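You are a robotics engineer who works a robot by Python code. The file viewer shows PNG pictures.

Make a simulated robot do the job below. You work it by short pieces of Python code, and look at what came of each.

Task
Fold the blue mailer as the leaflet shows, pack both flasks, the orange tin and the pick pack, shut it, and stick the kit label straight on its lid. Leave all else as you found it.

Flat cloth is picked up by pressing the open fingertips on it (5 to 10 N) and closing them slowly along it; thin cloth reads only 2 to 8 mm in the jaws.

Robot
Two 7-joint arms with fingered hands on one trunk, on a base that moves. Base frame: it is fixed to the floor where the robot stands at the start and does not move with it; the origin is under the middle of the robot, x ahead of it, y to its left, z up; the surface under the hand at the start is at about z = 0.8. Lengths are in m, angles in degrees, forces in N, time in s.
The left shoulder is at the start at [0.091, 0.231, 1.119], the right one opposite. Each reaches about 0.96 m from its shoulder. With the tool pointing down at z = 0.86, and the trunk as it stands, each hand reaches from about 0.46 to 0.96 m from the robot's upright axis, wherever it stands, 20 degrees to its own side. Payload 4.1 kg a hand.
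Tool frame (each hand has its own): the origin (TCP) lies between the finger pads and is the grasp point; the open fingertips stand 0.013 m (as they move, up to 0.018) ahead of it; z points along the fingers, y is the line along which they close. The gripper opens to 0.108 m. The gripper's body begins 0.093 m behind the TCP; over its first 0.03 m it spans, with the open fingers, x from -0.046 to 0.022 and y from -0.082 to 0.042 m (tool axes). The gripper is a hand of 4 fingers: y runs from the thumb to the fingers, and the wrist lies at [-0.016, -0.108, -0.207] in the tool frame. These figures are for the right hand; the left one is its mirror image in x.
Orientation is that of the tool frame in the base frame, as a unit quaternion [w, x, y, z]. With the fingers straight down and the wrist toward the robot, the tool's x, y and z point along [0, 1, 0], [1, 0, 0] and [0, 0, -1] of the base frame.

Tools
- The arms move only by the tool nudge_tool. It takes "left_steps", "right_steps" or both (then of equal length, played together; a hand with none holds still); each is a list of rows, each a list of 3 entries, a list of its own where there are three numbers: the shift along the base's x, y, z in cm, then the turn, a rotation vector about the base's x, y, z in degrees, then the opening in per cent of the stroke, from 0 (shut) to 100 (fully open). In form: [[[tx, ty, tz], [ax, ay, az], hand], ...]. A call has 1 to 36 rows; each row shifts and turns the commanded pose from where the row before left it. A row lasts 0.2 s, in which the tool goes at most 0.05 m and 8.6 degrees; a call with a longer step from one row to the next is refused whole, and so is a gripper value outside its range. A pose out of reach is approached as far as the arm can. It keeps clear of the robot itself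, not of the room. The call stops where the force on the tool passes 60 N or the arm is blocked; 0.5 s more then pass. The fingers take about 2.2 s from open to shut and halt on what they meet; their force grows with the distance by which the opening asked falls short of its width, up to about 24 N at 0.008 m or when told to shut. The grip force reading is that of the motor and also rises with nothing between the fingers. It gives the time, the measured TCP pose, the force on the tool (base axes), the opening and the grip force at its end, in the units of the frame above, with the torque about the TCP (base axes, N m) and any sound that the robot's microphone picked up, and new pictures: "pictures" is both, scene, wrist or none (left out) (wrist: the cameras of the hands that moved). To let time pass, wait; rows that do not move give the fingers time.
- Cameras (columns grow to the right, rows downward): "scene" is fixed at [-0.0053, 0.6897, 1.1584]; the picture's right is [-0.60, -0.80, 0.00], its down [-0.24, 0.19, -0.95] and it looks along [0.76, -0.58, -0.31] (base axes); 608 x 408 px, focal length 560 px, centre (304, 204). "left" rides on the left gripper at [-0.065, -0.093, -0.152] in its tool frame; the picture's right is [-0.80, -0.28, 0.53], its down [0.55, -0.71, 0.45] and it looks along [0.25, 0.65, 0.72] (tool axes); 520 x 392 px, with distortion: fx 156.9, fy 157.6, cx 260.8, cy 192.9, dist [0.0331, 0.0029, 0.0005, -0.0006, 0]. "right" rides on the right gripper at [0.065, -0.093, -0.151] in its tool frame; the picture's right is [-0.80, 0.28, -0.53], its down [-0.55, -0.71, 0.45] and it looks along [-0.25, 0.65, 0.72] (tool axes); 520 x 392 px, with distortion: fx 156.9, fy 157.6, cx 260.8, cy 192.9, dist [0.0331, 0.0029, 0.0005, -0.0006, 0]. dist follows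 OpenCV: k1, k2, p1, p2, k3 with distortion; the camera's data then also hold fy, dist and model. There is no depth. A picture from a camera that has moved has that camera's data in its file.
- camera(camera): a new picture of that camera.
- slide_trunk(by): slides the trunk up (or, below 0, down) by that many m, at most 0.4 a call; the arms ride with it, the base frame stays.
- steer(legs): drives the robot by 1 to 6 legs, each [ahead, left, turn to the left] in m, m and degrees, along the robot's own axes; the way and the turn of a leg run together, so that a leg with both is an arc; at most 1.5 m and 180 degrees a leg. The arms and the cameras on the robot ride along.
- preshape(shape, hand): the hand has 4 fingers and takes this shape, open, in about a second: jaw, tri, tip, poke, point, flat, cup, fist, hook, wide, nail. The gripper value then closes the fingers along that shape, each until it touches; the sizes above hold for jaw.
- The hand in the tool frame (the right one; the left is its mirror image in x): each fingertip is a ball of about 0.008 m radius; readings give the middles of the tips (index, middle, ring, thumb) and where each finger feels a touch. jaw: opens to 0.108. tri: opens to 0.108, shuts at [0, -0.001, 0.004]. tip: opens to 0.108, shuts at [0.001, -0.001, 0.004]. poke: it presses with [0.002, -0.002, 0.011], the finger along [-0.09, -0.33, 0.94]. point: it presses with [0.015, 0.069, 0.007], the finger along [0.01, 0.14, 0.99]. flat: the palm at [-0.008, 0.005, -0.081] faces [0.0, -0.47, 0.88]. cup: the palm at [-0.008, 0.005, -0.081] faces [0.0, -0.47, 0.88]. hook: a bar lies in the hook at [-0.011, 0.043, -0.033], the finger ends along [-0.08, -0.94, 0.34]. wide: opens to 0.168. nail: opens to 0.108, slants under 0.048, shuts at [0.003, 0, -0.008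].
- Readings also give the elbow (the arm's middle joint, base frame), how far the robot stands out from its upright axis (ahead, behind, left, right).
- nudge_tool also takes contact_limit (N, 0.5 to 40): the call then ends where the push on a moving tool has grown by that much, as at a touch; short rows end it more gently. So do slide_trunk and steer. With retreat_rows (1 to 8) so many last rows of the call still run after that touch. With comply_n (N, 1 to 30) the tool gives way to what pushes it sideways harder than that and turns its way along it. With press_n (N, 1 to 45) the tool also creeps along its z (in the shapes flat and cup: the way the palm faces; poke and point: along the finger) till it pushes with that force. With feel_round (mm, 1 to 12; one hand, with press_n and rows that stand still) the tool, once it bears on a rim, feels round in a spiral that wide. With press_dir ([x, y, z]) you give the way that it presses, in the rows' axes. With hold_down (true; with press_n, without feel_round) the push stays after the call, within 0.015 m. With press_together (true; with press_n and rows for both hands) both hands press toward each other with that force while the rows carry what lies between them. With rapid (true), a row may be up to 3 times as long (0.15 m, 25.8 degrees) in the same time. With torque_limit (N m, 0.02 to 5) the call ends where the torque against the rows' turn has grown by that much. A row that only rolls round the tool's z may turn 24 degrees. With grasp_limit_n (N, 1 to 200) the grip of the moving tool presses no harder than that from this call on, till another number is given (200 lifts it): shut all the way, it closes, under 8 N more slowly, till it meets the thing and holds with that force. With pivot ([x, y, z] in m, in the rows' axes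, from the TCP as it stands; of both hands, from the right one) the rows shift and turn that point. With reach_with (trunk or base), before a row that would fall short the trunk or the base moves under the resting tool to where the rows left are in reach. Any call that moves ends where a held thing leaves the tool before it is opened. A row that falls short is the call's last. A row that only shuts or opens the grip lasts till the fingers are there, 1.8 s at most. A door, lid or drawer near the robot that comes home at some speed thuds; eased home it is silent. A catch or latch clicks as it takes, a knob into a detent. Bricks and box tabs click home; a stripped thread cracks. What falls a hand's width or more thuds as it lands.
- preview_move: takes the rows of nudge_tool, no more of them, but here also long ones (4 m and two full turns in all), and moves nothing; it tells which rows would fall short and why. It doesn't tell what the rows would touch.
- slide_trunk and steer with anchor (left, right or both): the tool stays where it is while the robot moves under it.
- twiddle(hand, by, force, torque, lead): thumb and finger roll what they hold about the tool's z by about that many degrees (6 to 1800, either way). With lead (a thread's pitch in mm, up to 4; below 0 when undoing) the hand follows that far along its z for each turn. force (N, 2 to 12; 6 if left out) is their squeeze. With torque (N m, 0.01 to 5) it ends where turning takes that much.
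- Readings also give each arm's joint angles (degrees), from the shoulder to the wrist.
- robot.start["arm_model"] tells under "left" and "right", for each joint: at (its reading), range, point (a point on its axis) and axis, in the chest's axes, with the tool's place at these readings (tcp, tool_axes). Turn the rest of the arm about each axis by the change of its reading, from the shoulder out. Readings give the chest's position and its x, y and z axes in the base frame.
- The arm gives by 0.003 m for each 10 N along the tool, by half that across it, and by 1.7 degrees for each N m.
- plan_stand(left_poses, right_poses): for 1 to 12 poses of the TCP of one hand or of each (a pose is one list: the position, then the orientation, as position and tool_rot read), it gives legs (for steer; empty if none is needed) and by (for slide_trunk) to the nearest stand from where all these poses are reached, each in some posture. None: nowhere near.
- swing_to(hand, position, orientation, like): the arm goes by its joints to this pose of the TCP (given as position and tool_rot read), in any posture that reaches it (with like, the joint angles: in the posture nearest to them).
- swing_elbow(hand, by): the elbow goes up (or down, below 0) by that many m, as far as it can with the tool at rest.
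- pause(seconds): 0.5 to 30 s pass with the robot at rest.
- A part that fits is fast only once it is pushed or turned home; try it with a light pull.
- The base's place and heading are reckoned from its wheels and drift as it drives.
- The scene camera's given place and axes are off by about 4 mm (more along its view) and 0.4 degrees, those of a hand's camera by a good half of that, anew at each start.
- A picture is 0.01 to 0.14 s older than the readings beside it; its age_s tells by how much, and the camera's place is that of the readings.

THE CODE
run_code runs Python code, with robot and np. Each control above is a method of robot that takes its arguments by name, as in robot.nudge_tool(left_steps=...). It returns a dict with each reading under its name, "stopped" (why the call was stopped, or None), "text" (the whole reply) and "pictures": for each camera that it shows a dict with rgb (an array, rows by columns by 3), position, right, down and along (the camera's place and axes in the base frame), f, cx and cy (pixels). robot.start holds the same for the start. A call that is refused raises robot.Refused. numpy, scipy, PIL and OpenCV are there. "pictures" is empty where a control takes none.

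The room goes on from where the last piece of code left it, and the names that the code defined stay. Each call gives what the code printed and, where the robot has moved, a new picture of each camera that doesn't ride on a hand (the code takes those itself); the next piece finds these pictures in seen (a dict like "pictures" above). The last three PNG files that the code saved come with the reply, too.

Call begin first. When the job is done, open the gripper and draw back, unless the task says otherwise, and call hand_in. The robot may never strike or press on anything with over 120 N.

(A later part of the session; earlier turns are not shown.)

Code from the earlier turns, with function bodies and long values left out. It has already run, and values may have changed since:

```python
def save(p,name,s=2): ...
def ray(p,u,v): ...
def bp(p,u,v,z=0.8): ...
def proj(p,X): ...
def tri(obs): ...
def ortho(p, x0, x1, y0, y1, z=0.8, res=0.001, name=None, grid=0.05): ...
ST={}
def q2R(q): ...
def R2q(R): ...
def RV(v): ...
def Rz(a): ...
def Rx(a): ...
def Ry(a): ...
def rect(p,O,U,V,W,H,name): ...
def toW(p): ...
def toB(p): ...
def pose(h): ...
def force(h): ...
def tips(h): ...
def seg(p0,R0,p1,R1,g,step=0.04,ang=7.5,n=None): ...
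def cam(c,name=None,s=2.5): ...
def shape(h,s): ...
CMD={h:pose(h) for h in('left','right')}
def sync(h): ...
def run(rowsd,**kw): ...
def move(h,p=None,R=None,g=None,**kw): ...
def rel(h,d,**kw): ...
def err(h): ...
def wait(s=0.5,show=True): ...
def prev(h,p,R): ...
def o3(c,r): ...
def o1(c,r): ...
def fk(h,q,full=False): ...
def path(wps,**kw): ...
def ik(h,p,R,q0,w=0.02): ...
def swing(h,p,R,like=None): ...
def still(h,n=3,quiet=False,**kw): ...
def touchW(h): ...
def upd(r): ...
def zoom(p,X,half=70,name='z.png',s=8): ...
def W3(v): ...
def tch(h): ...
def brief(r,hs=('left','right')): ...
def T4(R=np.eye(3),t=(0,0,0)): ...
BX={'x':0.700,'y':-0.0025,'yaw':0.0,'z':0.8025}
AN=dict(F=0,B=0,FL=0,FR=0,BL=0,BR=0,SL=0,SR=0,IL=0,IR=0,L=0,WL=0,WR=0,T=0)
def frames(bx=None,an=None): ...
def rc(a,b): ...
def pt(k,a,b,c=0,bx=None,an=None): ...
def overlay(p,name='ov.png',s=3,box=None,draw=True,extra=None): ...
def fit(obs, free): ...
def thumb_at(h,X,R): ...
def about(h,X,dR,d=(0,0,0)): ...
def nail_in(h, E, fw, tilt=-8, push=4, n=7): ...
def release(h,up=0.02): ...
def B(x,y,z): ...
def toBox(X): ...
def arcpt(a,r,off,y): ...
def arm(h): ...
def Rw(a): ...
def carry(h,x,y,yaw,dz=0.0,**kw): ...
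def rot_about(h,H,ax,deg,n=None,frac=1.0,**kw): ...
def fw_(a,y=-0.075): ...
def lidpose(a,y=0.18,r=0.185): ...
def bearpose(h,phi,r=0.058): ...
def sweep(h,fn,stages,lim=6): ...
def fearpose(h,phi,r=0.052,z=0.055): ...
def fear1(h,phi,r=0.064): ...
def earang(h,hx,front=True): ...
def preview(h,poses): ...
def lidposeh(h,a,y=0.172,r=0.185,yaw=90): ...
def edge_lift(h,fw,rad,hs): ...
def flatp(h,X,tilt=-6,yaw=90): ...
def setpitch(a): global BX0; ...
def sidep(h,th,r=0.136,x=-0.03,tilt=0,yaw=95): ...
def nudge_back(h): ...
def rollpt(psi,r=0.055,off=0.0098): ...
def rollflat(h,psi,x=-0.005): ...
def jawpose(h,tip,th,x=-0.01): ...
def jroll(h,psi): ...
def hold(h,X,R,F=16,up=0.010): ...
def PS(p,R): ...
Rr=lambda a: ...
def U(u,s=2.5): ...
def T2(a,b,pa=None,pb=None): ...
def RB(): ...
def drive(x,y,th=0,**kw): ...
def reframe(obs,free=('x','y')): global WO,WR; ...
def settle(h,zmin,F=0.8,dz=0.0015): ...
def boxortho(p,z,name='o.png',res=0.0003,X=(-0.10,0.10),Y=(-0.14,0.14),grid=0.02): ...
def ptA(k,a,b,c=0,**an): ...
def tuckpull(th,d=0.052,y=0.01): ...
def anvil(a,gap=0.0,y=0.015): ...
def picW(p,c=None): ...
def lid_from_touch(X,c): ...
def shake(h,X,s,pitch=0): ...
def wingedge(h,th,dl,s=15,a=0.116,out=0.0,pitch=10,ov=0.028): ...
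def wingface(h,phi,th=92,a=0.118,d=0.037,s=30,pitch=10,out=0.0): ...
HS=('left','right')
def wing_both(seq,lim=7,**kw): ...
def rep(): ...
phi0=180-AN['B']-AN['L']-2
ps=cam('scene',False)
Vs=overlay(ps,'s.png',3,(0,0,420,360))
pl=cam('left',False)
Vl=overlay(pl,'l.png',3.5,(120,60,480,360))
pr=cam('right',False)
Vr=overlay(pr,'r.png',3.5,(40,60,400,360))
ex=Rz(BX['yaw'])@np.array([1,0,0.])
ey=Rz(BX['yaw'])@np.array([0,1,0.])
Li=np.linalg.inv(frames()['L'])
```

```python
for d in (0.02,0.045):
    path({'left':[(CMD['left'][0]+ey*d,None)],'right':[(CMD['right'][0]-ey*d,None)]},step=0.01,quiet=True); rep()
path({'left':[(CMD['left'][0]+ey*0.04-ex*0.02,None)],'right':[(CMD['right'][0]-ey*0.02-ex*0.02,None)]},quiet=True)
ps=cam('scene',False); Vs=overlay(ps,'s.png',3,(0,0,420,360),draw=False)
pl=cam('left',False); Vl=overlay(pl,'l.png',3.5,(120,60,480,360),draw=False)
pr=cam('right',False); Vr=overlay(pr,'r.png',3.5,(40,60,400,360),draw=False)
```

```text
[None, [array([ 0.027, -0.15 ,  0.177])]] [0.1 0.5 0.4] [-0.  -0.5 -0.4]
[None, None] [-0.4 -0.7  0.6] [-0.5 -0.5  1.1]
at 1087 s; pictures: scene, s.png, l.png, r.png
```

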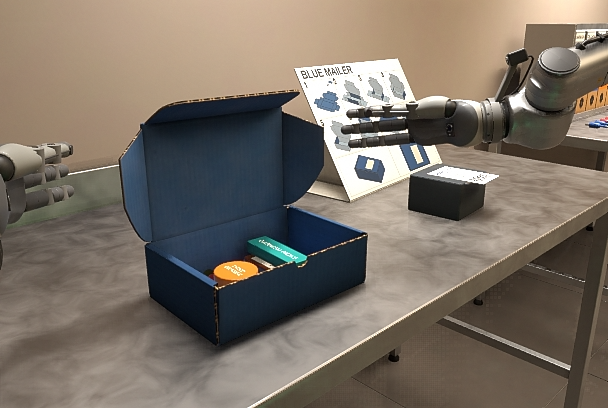

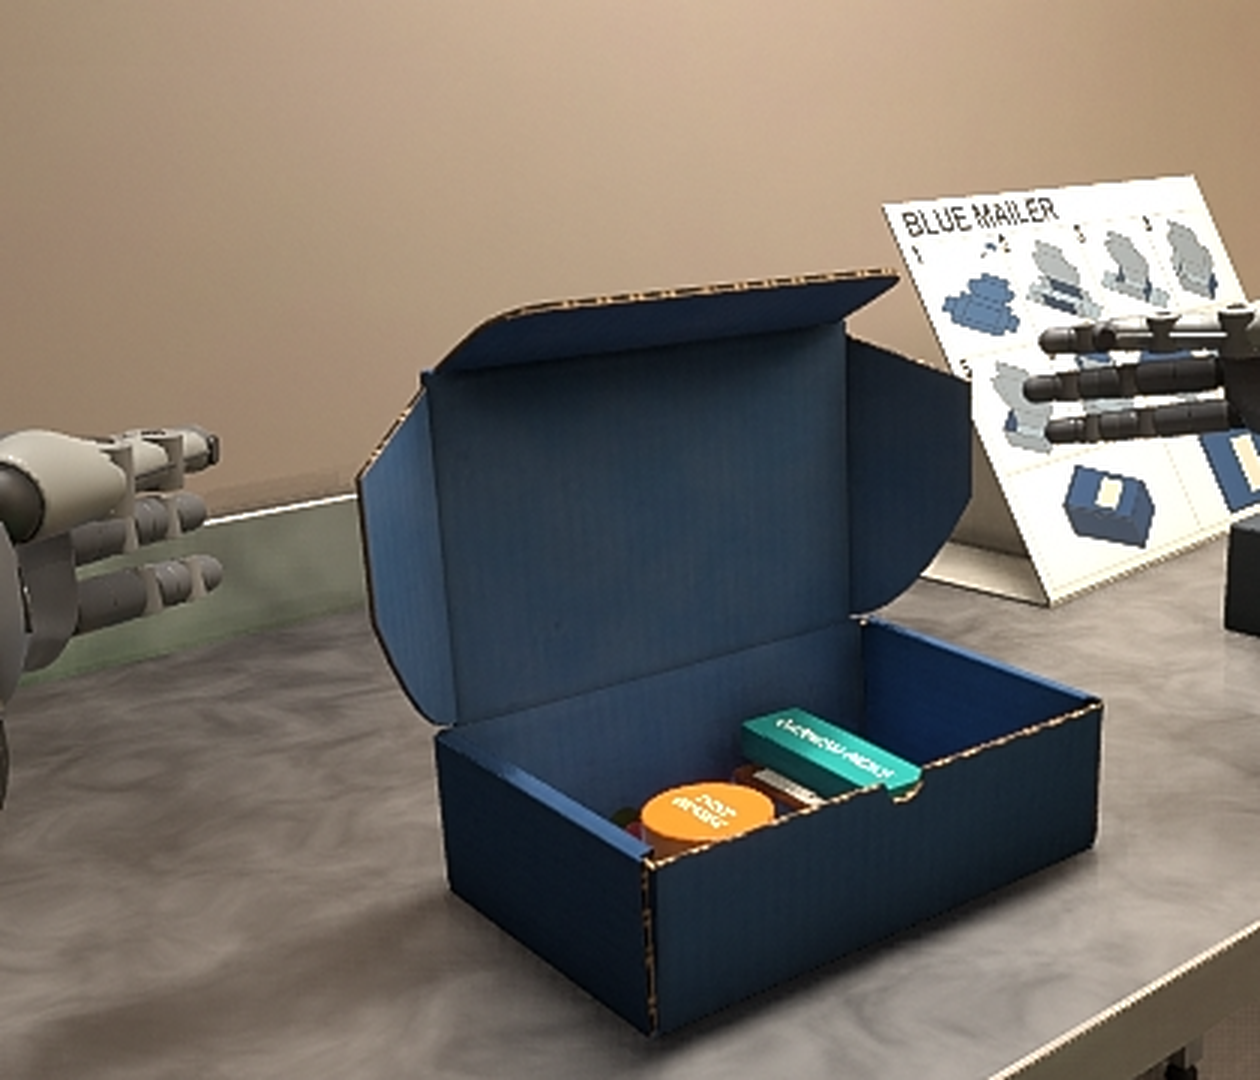

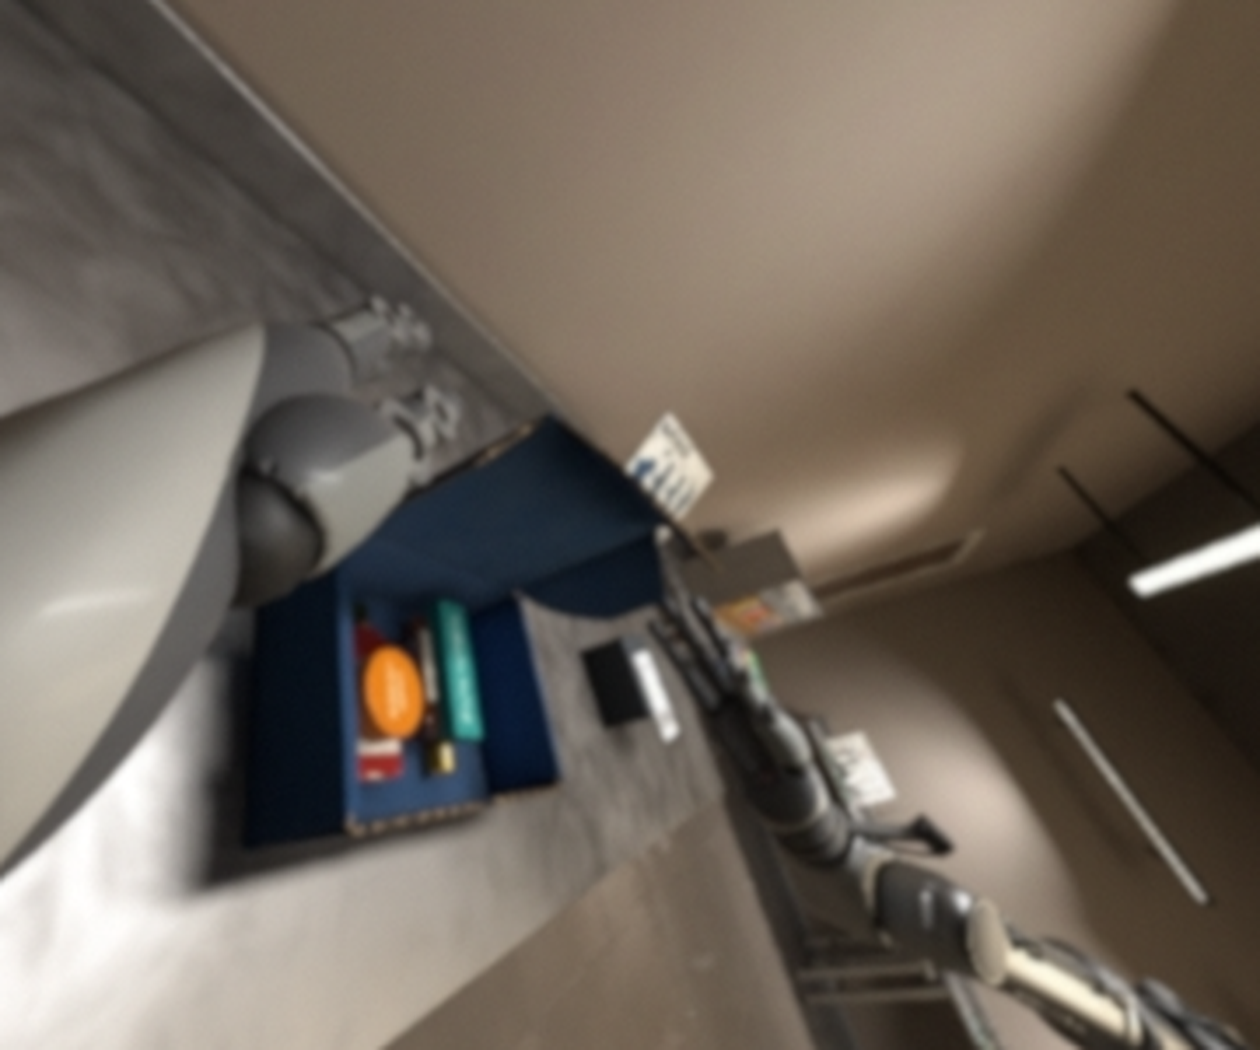

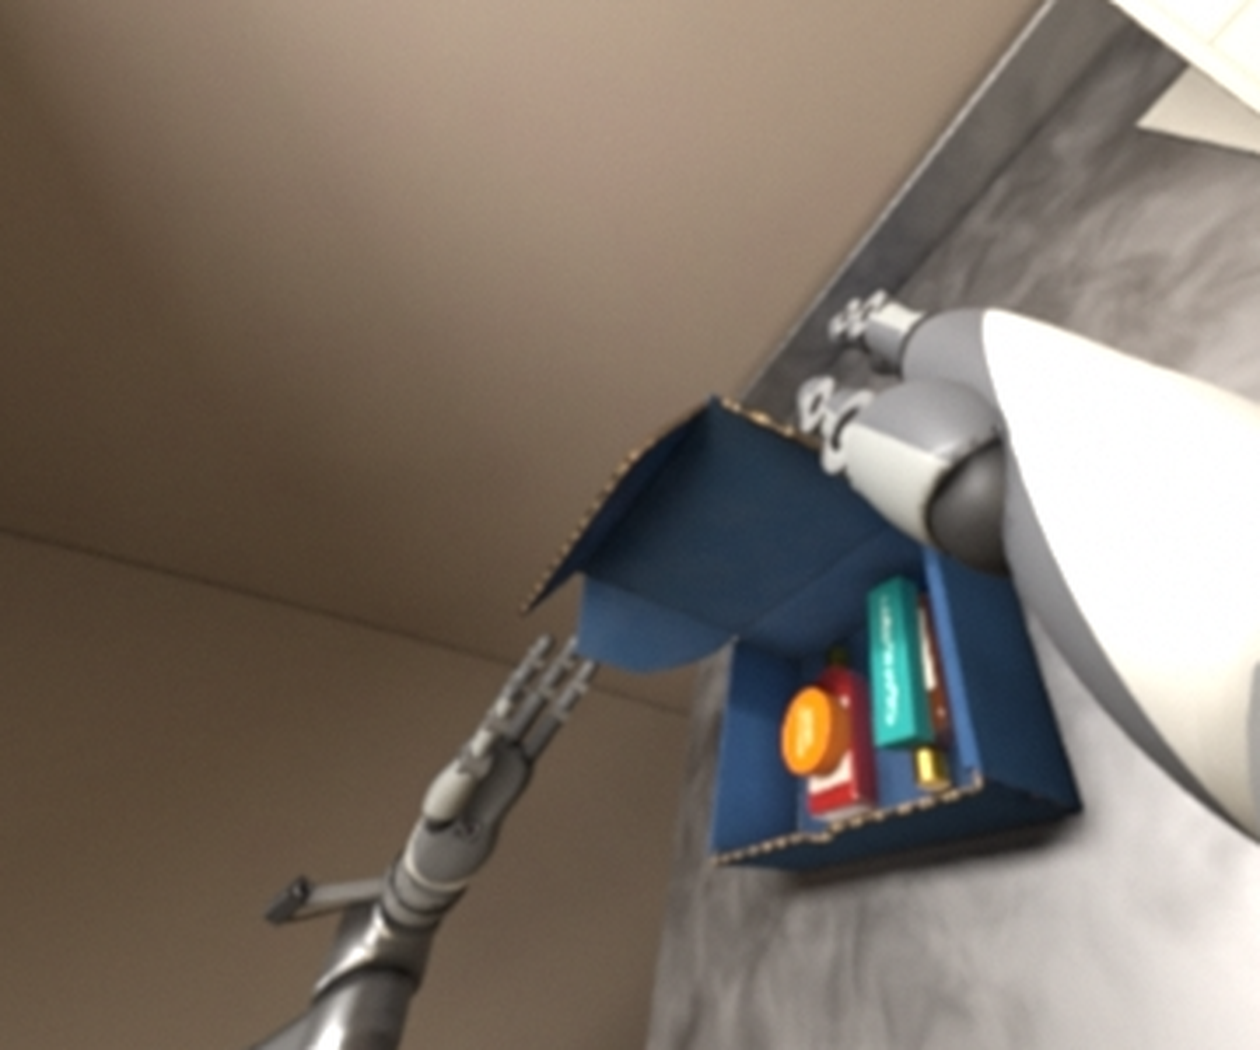

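```python
AN['WL']=AN['WR']=55
fit([(Vs,'base',-0.081,0.1255,654,1035),(Vs,'base',-0.081,-0.1255,1094,848),(Vs,'F',0.076,-0.123,651,865),(Vs,'F',0.076,0.123,1101,702),(Vs,'SL',0.0765,-0.081,436,733),(Vs,'base',0.081,0.1255,451,889),(Vs,'L',0.158,-0.114,844,322),(Vs,'L',0.158,0.114,423,374),(Vs,'WR',0.067,0.127,969,382),(Vs,'WL',0.067,-0.127,359,477),(Vs,'T',0.068,-0.092,890,272)],['x','y','yaw','L','WL','WR','T','F'])
wo=[(Vr,'F',0.076,-0.123,715,861),(Vr,'F',0.076,0.123,979,790),(Vr,'base',-0.081,-0.1255,1081,810),(Vr,'L',0.158,-0.114,714,397),(Vr,'WL',0,-0.153,581,573),(Vl,'F',0.076,-0.123,352,830),(Vl,'F',0.076,0.123,557,783),(Vl,'L',0.158,0.114,549,414),(Vl,'base',-0.081,0.1255,247,845)]
old=dict(BX); fit(wo,['x','y','yaw']); fit(wo,['x','y','yaw','z']); BX.update(old)
```

```text
{'x': 599.4, 'y': 77.7, 'yaw': -2.7, 'L': -3.8, 'WL': 40.8, 'WR': 65.4, 'T': 66.7, 'F': 87.1} res [-1.   1.2 -0.  -0.8  0.6 -1.2  0.4 -0.4  0.2  0.3  0.1  0.6  0.  -1.2 -0.6 -1.   0.2  0.5 -0.  -0.1  0.3 -0.1]
{'x': 597.9, 'y': 76.6, 'yaw': -1.9} res [-1.8  1.  -2.  -0.9  0.2  0.7 -1.2  0.9  0.5  1.5  2.1 -2.   2.9  0.3  2.  -0.8  0.8  0. ]
{'x': 598.6, 'y': 76.8, 'yaw': -1.8, 'z': 799.1} res [-0.7  1.  -0.7 -1.1  1.1  0.5  0.2  1.6  1.6  1.8  0.5 -1.9  1.7  0.1  0.4 -0.3 -0.5  0.1]
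at 1087 s; pictures: none, as the robot has not moved
```

```python
BX.update(x=0.5987,y=0.0771,yaw=-2.2,z=0.8015)
ex=Rz(BX['yaw'])@np.array([1,0,0.]); ey=Rz(BX['yaw'])@np.array([0,1,0.])
def vp(V,u,v):
    uv=(np.array([u,v])+0.5)/V['s']-0.5+np.array(V['box'][:2]); return (V['p'],uv[0],uv[1])
Li=np.linalg.inv(frames()['L'])
for ob in([vp(Vs,359,477),vp(Vr,577,652)],[vp(Vs,969,382),vp(Vl,660,598)],[vp(Vs,423,374),vp(Vl,549,414)],[vp(Vs,844,322),vp(Vr,714,397)]):
    X,e=tri(ob); q=(Li@np.r_[X,1])[:3]; print(q.round(4),np.round(e,4),np.degrees(np.arctan2(q[2],abs(q[1])-0.114)).round(1),np.hypot(q[2],abs(q[1])-0.114).round(4))
phi0=180-AN['B']-AN['L']; print(phi0)
for h in HS:
    preview(h,[wingface(h,phi0,45,a=0.118,d=0.036,s=50,pitch=22,out=0.03),wingface(h,phi0,93,a=0.118,d=0.036,s=42,pitch=22),wingface(h,60,93,a=0.118,d=0.036,s=42,pitch=22),wingface(h,30,93,a=0.118,d=0.036,s=42,pitch=22)])
```

```text
[0.1272 0.1633 0.0378] [0. 0.] 37.5 0.0622
[ 0.1227 -0.1557  0.0459] [0.0029 0.0029] 47.7 0.062
[0.1566 0.1152 0.0018] [0.0017 0.0017] 56.1 0.0022
[ 0.1572 -0.1159 -0.002 ] [0.0005 0.0005] -46.4 0.0028
92.94453197363678
every row is in reach
left fingertips at the last pose, as now bent (base frame): [[0.548, 0.448, 0.93], [0.549, 0.44, 0.905], [0.529, 0.442, 0.888], [0.502, 0.456, 0.95]]
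every row is in reach
right fingertips at the last pose, as now bent (base frame): [[0.572, 0.19, 0.929], [0.57, 0.198, 0.903], [0.555, 0.19, 0.885], [0.528, 0.174, 0.949]]
at 1087 s; pictures: scene
```

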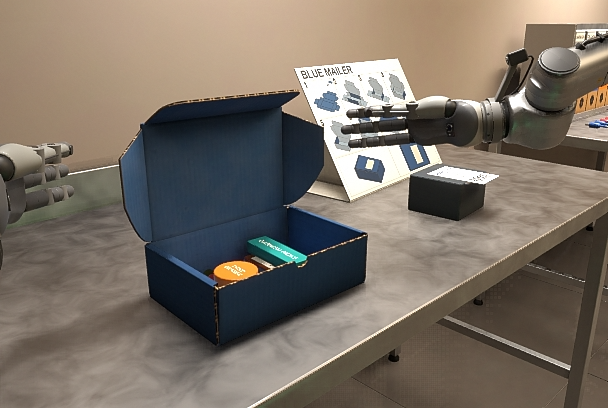

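```python
def wf(h,phi,th,d=None,s=None,out=0.0,a=0.116):
    d=np.interp(th,[38,90],[0.050,0.036]) if d is None else d
    s=np.interp(th,[38,90],[58,42]) if s is None else s
    return wingface(h,phi,th,a=a,d=d,s=s,pitch=22,out=out)
path({h:[wf(h,phi0,36,out=0.04)] for h in HS})
path({'left':[wf('left',phi0,36,out=0.002)],'right':[wf('right',phi0,44,out=0.002)]},contact_limit=2)
for tl,tr in((48,52),(60,61),(70,70),(80,80),(87,87),(93,93)):
    path({'left':[wf('left',phi0,tl)],'right':[wf('right',phi0,tr)]},quiet=True); print(tl,end=' '); rep()
AN['WL']=AN['WR']=90
ps=cam('scene',False); Vs=overlay(ps,'s.png',3,(0,0,420,360))
pl=cam('left',False); Vl=overlay(pl,'l.png',3.5,(120,60,480,360))
pr=cam('right',False); Vr=overlay(pr,'r.png',3.5,(40,60,400,360))
```

```text
t=1088.7  | l p=[0.5732 0.3079 1.048 ] F=[-0.7  0.1  0.4] op=0.1037 gf=0.0 | r p=[ 0.555  -0.1528  1.0436] F=[ 0.4 -0.5  0.4] op=0.0000 gf=0.0 
t=1091.7  | l p=[0.5726 0.2742 1.0444] F=[-0.2  0.1 -0.3] op=0.1037 gf=0.0 | r p=[ 0.55   -0.105   1.0462] F=[ 0.2 -0.2 -0.1] op=0.0000 gf=0.0 
48 [[array([0.039, 0.156, 0.175])], [array([ 0.037, -0.149,  0.174])]] [0.8 0.9 0.1] [-0.5 -0.7  0.4]
60 [[array([0.038, 0.145, 0.174])], [array([ 0.034, -0.143,  0.174])]] [0.1 0.3 0. ] [ 0.4 -0.6  0.7]
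70 [[array([0.033, 0.139, 0.172])], [array([ 0.049, -0.131,  0.192]), array([ 0.032, -0.138,  0.174])]] [0.5 1.8 0.4] [-0.  -0.1 -0.6]
80 [[array([0.05 , 0.126, 0.193]), array([0.032, 0.133, 0.174])], [array([ 0.051, -0.127,  0.192])]] [-0.5  2.6 -0.5] [-0.3 -2.9  0.8]
87 [[array([0.052, 0.123, 0.193]), array([0.033, 0.128, 0.174])], [array([ 0.051, -0.121,  0.192])]] [-0.4  2.9  0.9] [-0.4 -2.3  1.3]
93 [[array([0.05 , 0.116, 0.194])], [array([ 0.049, -0.119,  0.192])]] [0.5 2.6 0.7] [ 0.9 -2.9  0.2]
at 1097 s; pictures: scene, s.png, l.png, r.png
```

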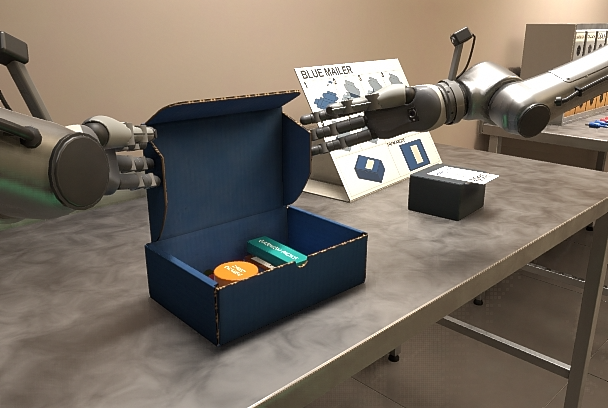

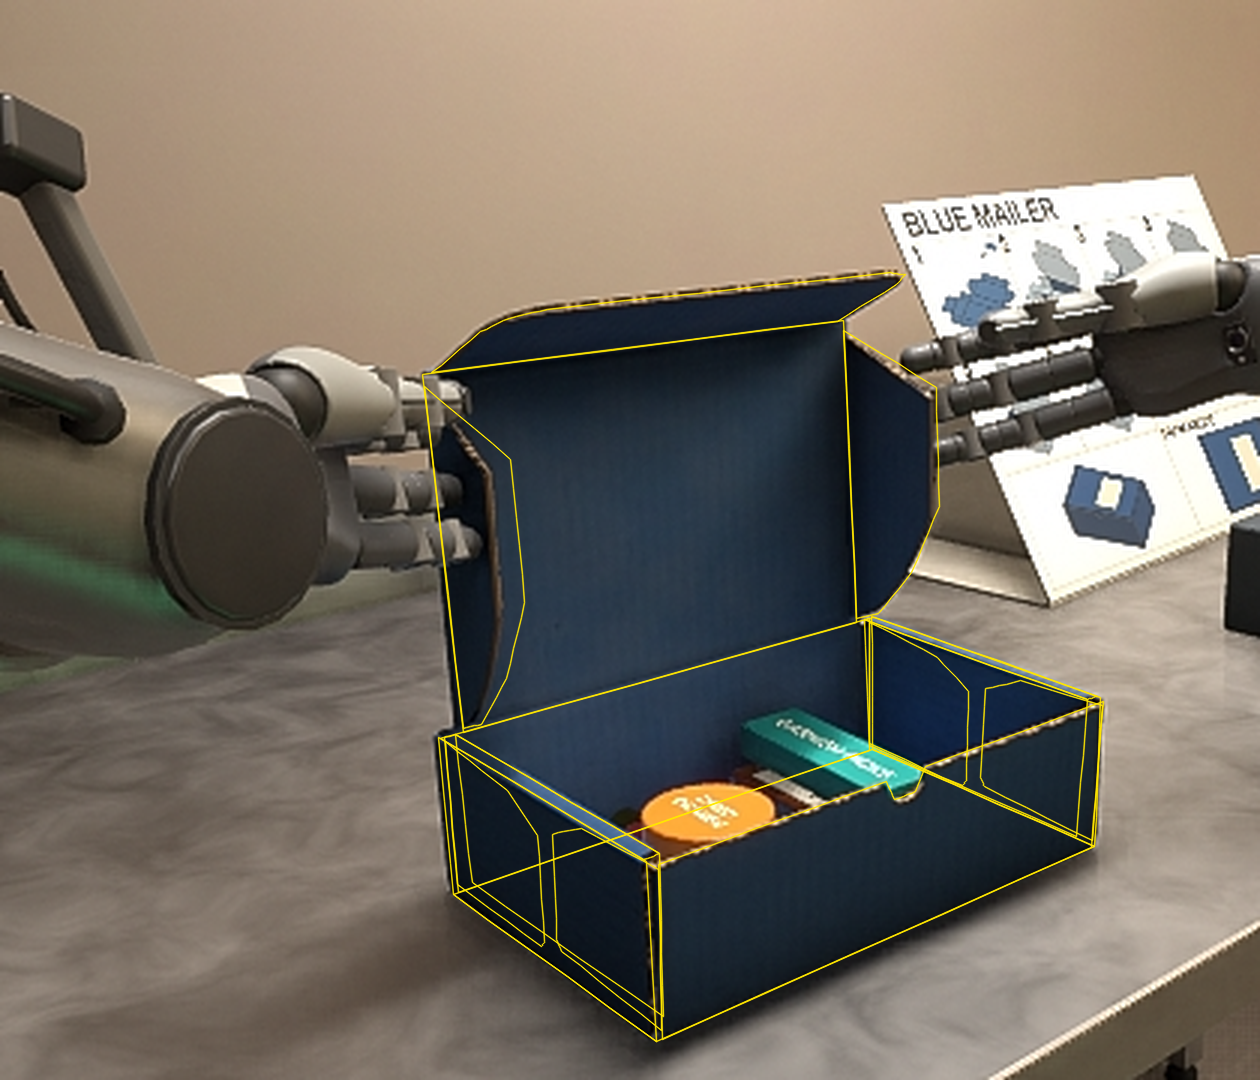

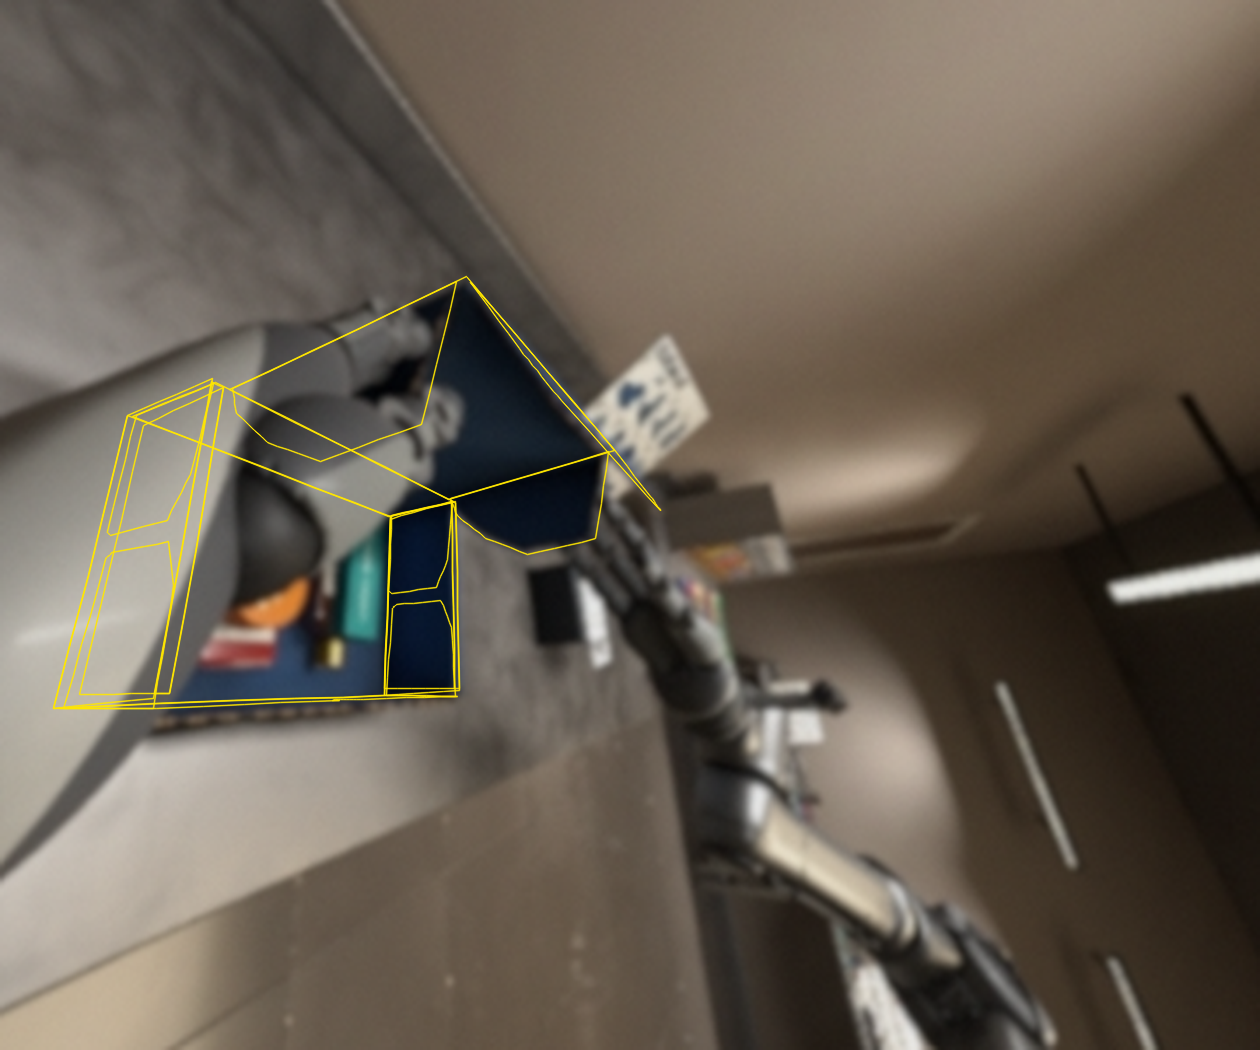

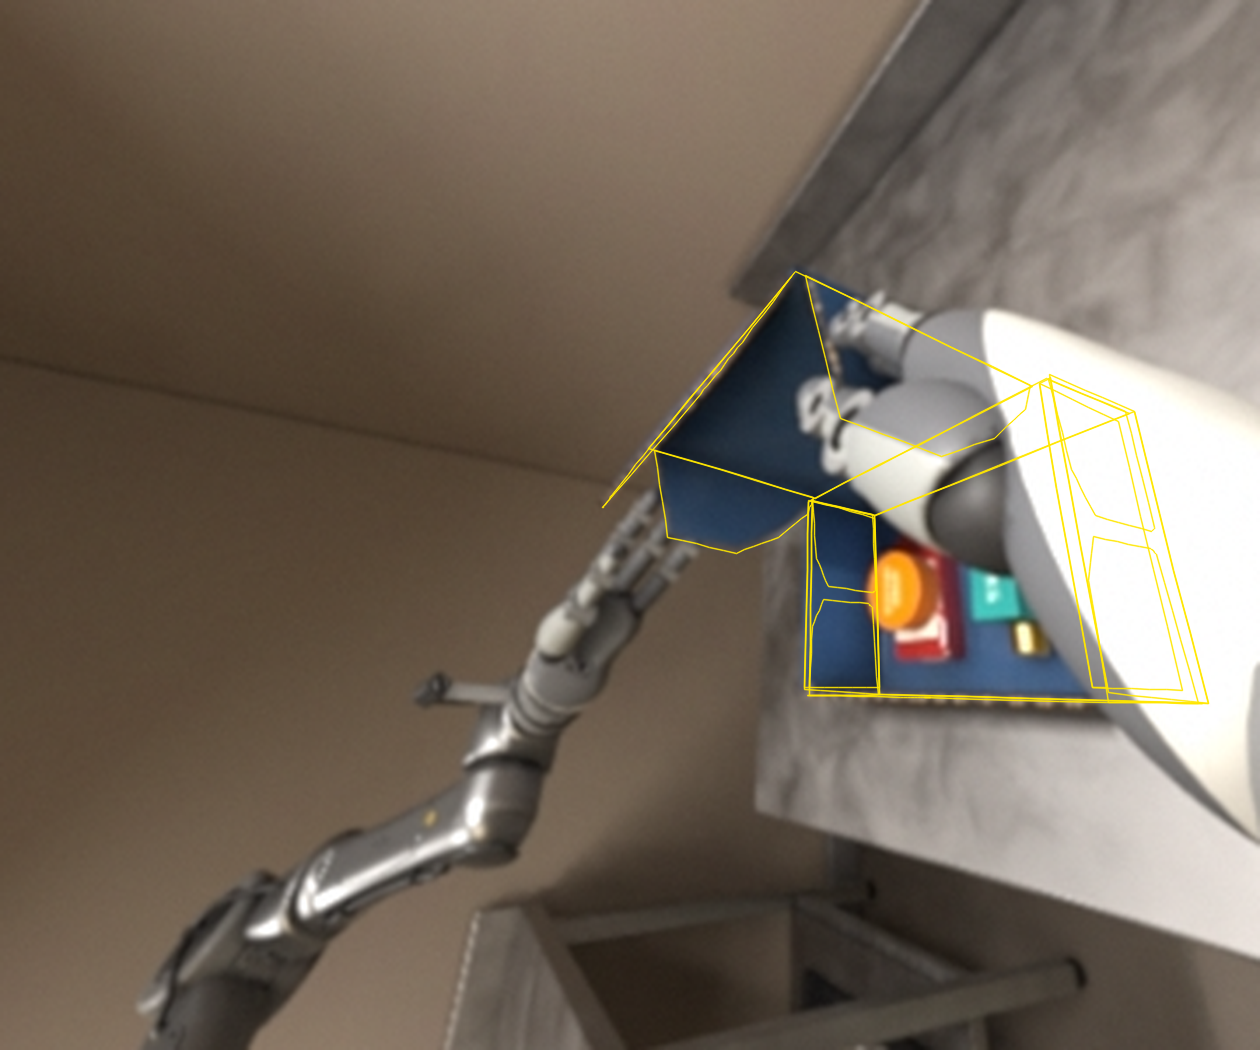

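```python
OUT={'left':-0.0045,'right':-0.004}
path({h:[wf(h,phi0,93,out=OUT[h])] for h in HS},quiet=True); rep()
def lower(phis,dz=0.001,dx=0.0):
    for ph in phis:
        w={}
        for h in HS:
            p,R=wf(h,ph,93,out=OUT[h]); w[h]=[(p-[0,0,dz]+ex*dx,R)]
        path(w,quiet=True); print(ph,end=' '); rep()
lower([88,83,78,72],dz=0.002)
AN['L']=180-AN['B']-72
ps=cam('scene',False); Vs=overlay(ps,'s.png',3,(0,0,420,360))
pr=cam('right',False); Vr=overlay(pr,'r.png',3.5,(40,60,400,360))
```

```text
[[array([0.053, 0.115, 0.192])], [array([ 0.051, -0.115,  0.192])]] [0.3 3.4 0.3] [-0.4 -2.9 -0.3]
88 [[array([0.041, 0.113, 0.19 ])], [array([ 0.041, -0.116,  0.189])]] [0.1 3.6 0.2] [ 0.1 -2.6  0.5]
83 [[array([0.032, 0.112, 0.187])], [array([ 0.029, -0.114,  0.184])]] [-0.3  2.8  0.7] [-0.5 -2.3  1.2]
78 [[array([0.022, 0.114, 0.181])], [array([ 0.017, -0.112,  0.179])]] [-0.5  2.2  1.9] [ 0.7 -2.5  0.5]
72 [[array([0.01 , 0.112, 0.174])], [array([ 0.013, -0.12 ,  0.17 ])]] [ 1.   1.8 -0.1] [ 0.3 -1.1  0.6]
at 1100 s; pictures: scene, s.png, r.png
```

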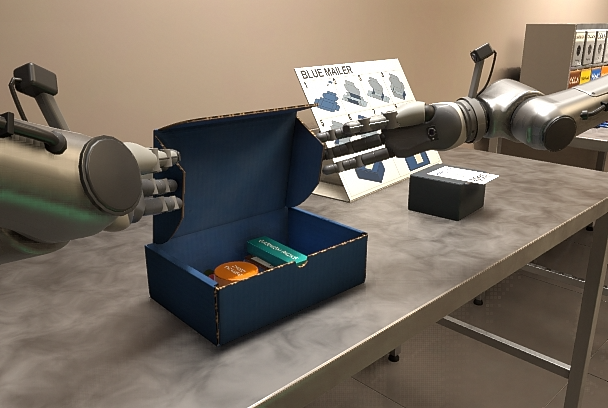

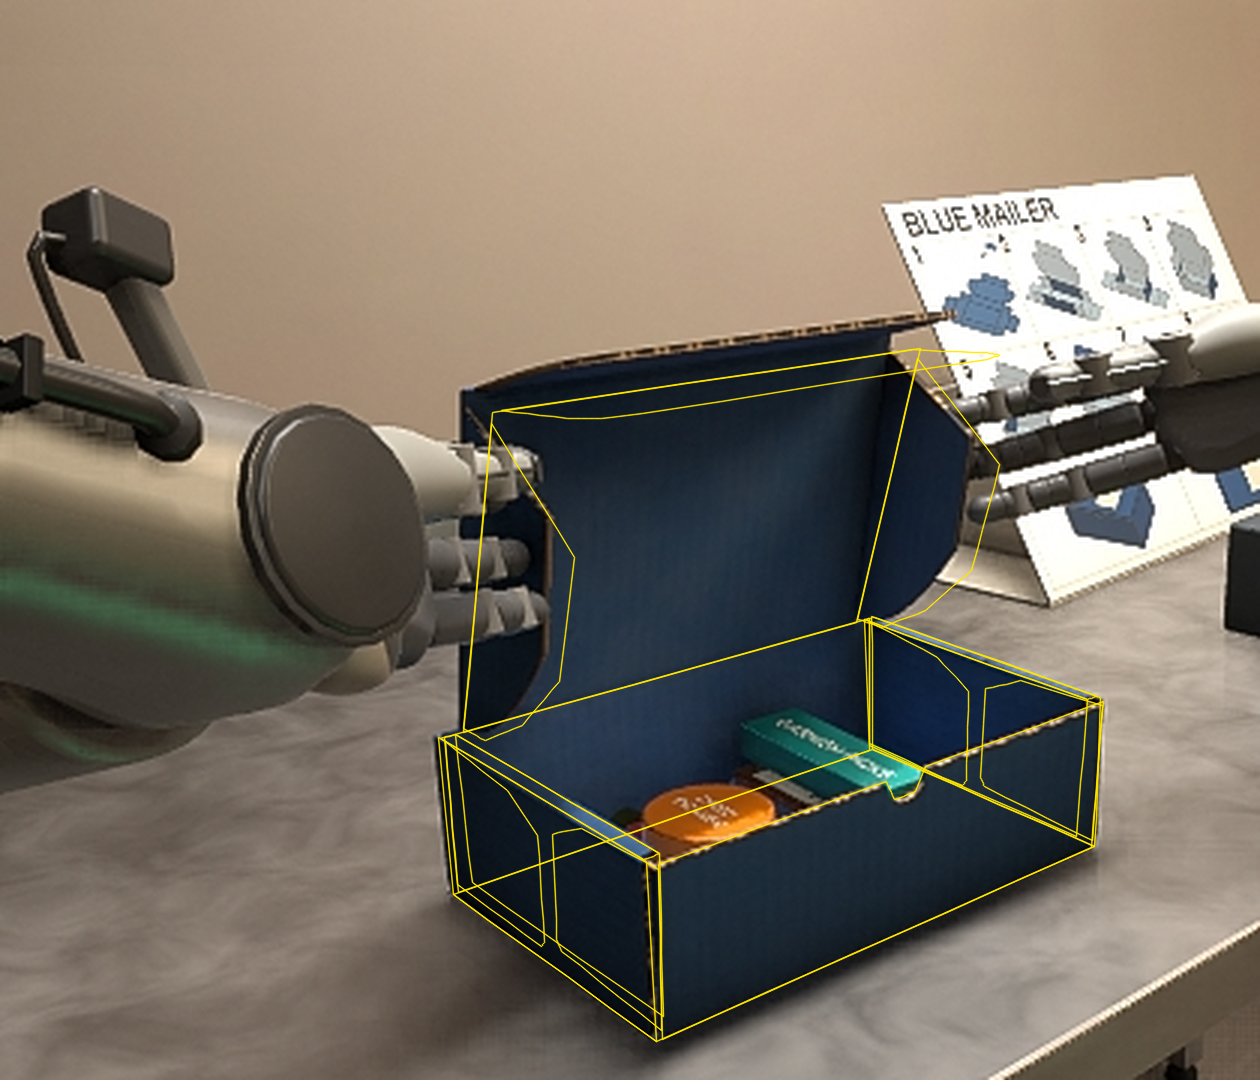

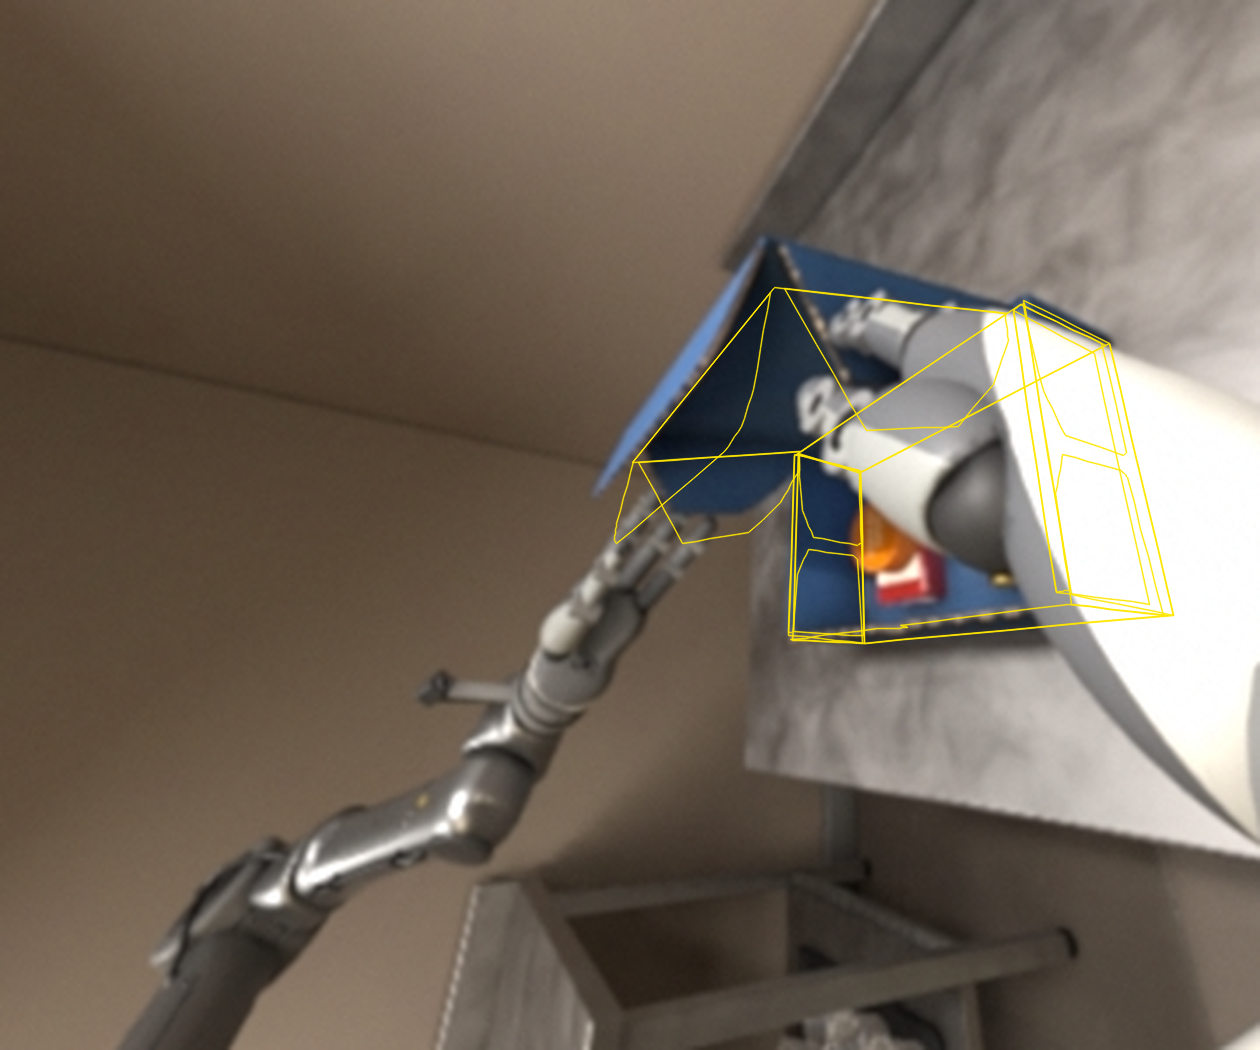

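```python
lower([77,82],dz=0.002)
for d in (0.02,0.035):
    path({'left':[(CMD['left'][0]+ey*d,None)],'right':[(CMD['right'][0]-ey*d,None)]},step=0.01,quiet=True); rep()
path({'left':[(CMD['left'][0]+ey*0.09+[0,0,0.01],None)],'right':[(CMD['right'][0]-ey*0.07+[0,0,0.01],None)]},quiet=True)
shape('left','tri'); shape('right','tri')
path({h:[(None,None,42)] for h in HS},quiet=True); wait(1.5,False)
for h in HS: print(np.array(ST[h+'_fingertips']),ST[h+'_opening'])
ps=cam('scene',False); Vs=overlay(ps,'s.png',3,(0,0,420,360),draw=False)
```

```text
77 [[array([0.019, 0.112, 0.179])], [array([ 0.023, -0.115,  0.175])]] [0.7 2.6 0.4] [ 0.5 -1.5 -1. ]
82 [[array([0.027, 0.112, 0.185])], [array([ 0.029, -0.111,  0.184])]] [1.  1.3 0.2] [-0.3 -1.1 -0.3]
[None, None] [ 0.5  0.9 -0.7] [0.1 0.1 0.1]
[None, None] [-0.5  0.7  0.8] [0.3 1.3 0.2]
t=1107.9  | l p=[0.533  0.3401 1.0508] F=[-0.2 -0.4  0.1] op=0.1059 gf=0.0 
[[-0.0091  0.0625  0.0048]
 [ 0.009   0.0626  0.0038]
 [ 0.0264 -0.0072 -0.0564]
 [ 0.0063 -0.057   0.003 ]]
t=1108.8  | r p=[ 0.5147 -0.162   1.0473] F=[ 0.9 -0.7 -0.1] op=0.1056 gf=0.0 
[[ 0.0091  0.0629  0.0029]
 [-0.009   0.0619  0.0037]
 [-0.0275 -0.0075 -0.0568]
 [-0.0068 -0.0581  0.0034]]
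[[-0.0094  0.0292  0.0032]
 [ 0.0088  0.0301  0.0041]
 [ 0.0272 -0.0072 -0.0586]
 [ 0.0032 -0.0308  0.0032]] 0.0466
[[ 0.0097  0.0297  0.004 ]
 [-0.0094  0.0301  0.0044]
 [-0.027  -0.0084 -0.0601]
 [-0.0023 -0.0315  0.0021]] 0.0446
at 1112 s; pictures: scene, s.png
```

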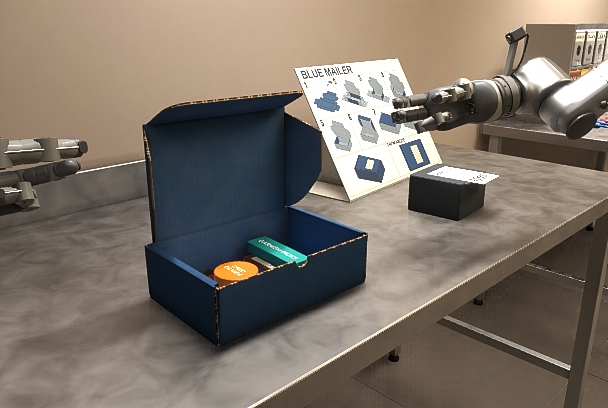

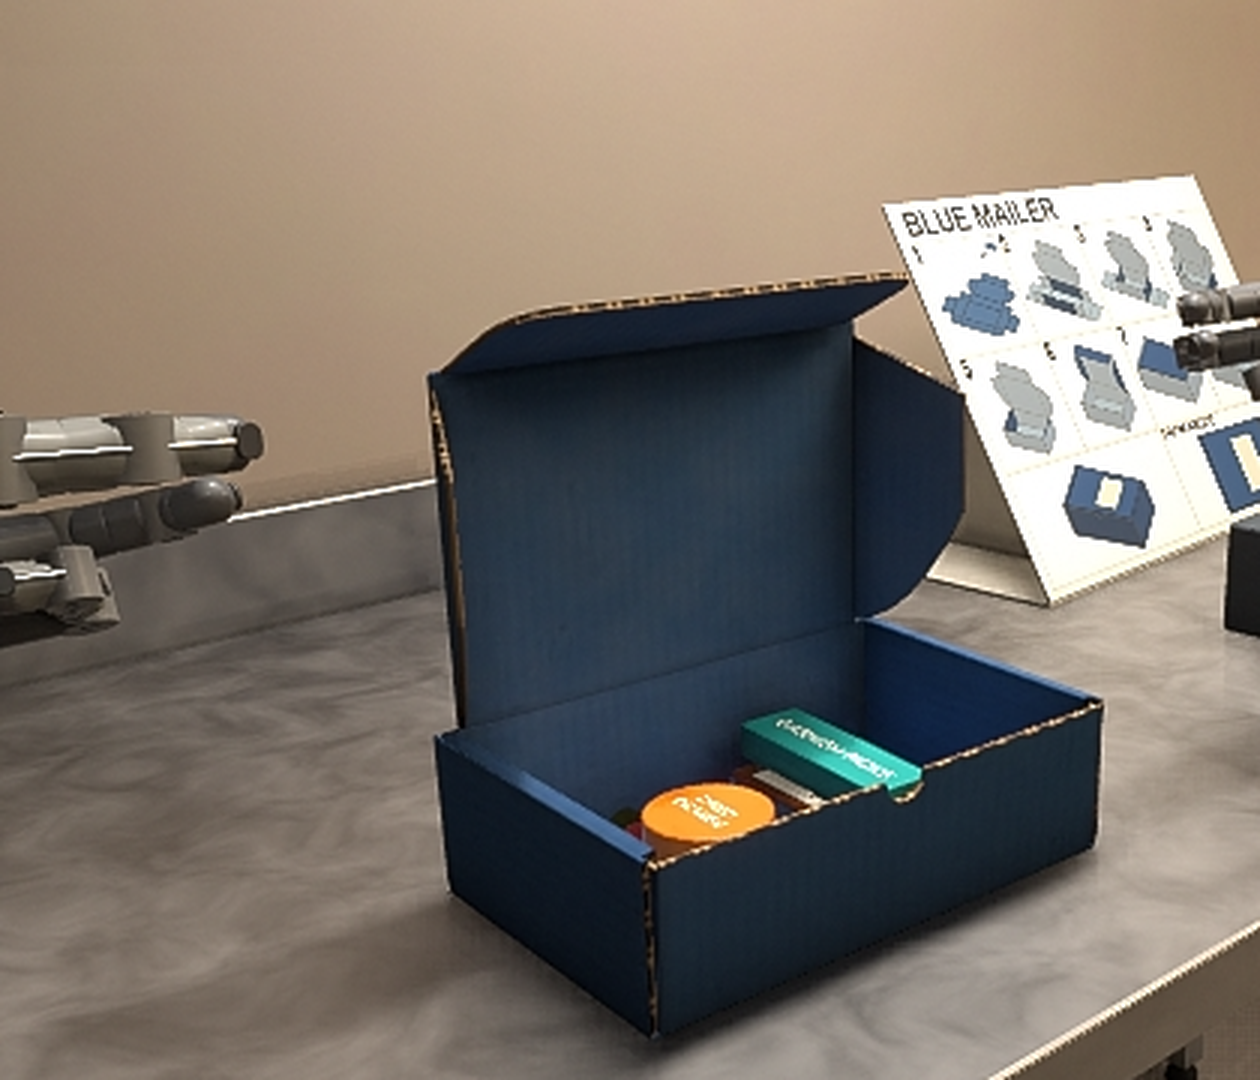

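```python
fit([(Vs,'L',0.158,-0.114,852,324),(Vs,'L',0.158,0.114,430,375),(Vs,'WL',0.064,-0.126,452,478),(Vs,'WR',0.064,0.126,964,397)],['L','WL','WR'])
phi0=180-AN['B']-AN['L']
def corner(h,phi,a=0.124,uf=-0.022,ut=0.006,ft=0.036,out=0.0,back=0.0,roll=0.0):
    sg=1 if h=='left' else -1; L=180-phi-AN['B']
    F=ptA('L',a,sg*(0.114+uf+out),-0.0095-back,L=L); T=ptA('L',a,sg*(0.114+ut+out),ft-back,L=L)
    y=F-T; s=np.linalg.norm(y); y/=s
    up=ptA('L',1,0,0,L=L)-ptA('L',0,0,0,L=L); x=-sg*up
    R=np.c_[x,y,np.cross(x,y)]; R=RV(-ey*roll)@R
    return (F+T)/2-R@np.array([0,-0.0005,0.0035]),R,float(np.clip((s-0.0150)/0.108*100,0,100))
for h in HS:
    print(corner(h,phi0)[0],corner(h,phi0)[2])
    preview(h,[corner(h,phi0,out=0.10,back=0.008)[:2],corner(h,phi0,out=0.04,back=0.008)[:2],corner(h,phi0)[:2],corner(h,60)[:2],corner(h,30)[:2]])
```

```text
{'L': -1.8, 'WL': 68.2, 'WR': 72.2} res [-0.6 -1.  -0.4  0.1  0.2  1.8 -0.3 -0.8]
[0.6739 0.183  1.0017] 35.57887160060937
every row is in reach
left fingertips at the last pose, as now bent (base frame): [[0.563, 0.409, 0.955], [0.579, 0.411, 0.946], [0.589, 0.485, 0.938], [0.545, 0.441, 0.904]]
[ 0.6656 -0.0343  1.0017] 35.57887160060938
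every row is in reach
right fingertips at the last pose, as now bent (base frame): [[0.579, 0.231, 0.954], [0.594, 0.233, 0.945], [0.617, 0.16, 0.937], [0.567, 0.197, 0.904]]
at 1112 s; pictures: scene
```

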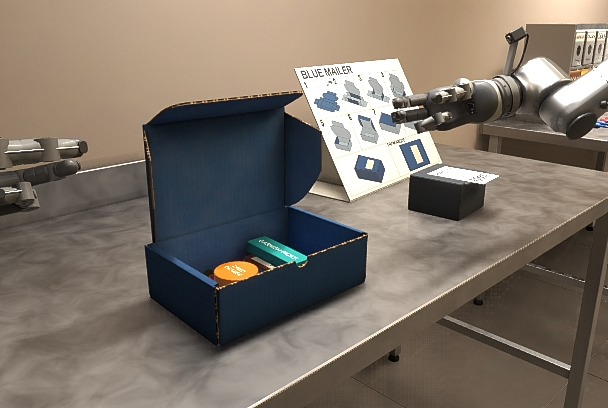

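```python
path({h:[corner(h,phi0,out=0.085,back=0.006)] for h in HS},step=0.03)
path({h:[corner(h,phi0,out=0.03,back=0.005)] for h in HS},contact_limit=2)
for h in HS: print(ST[h+'_joint angles'],toW(ST[h+'_elbow']),fk(h,ST[h+'_joint angles'],True)[2][5])
Li=np.linalg.inv(frames()['L'])
for h in HS: print([(Li@np.r_[t,1])[:3].round(4) for t in tips(h)])
ps=cam('scene',False); Vs=overlay(ps,'s.png',2,None,draw=False)
pl=cam('left',False); Vl=overlay(pl,'l.png',3.5,(120,60,480,360))
pr=cam('right',False); Vr=overlay(pr,'r.png',3.5,(40,60,400,360))
```

```text
t=1114.4  | l p=[0.6857 0.2672 1.0013] F=[ 0.7 -0.7 -0.7] op=0.0385 gf=0.0 | r p=[ 0.6723 -0.1203  1.0004] F=[ 0.7 -0.4 -0.2] op=0.0396 gf=0.1 
t=1117.7  | l p=[0.681  0.2131 1.0003] F=[-0.1 -1.   0.3] op=0.0385 gf=0.0 | r p=[ 0.6692 -0.064   1.    ] F=[ 1.  -0.3 -0.5] op=0.0396 gf=0.0 
[63.6, 51.2, -102.3, 59.0, 32.1, 70.3, 136.1] [0.4104 0.5171 1.1529] [0.7033 0.4462 0.9869]
[68.5, 35.3, -108.5, 43.7, 34.1, 76.4, 141.0] [ 0.36   -0.3067  1.1333] [ 0.6718 -0.2969  0.9868]
[array([ 0.1317,  0.1212, -0.0157]), array([ 0.1135,  0.1211, -0.0154]), array([ 0.0957,  0.1941, -0.0203]), array([0.1201, 0.1511, 0.0301])]
[array([ 0.1315, -0.1208, -0.0151]), array([ 0.113 , -0.1205, -0.0149]), array([ 0.0953, -0.1926, -0.0178]), array([ 0.1211, -0.1497,  0.0309])]
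at 1118 s; pictures: scene, s.png, l.png, r.png
```

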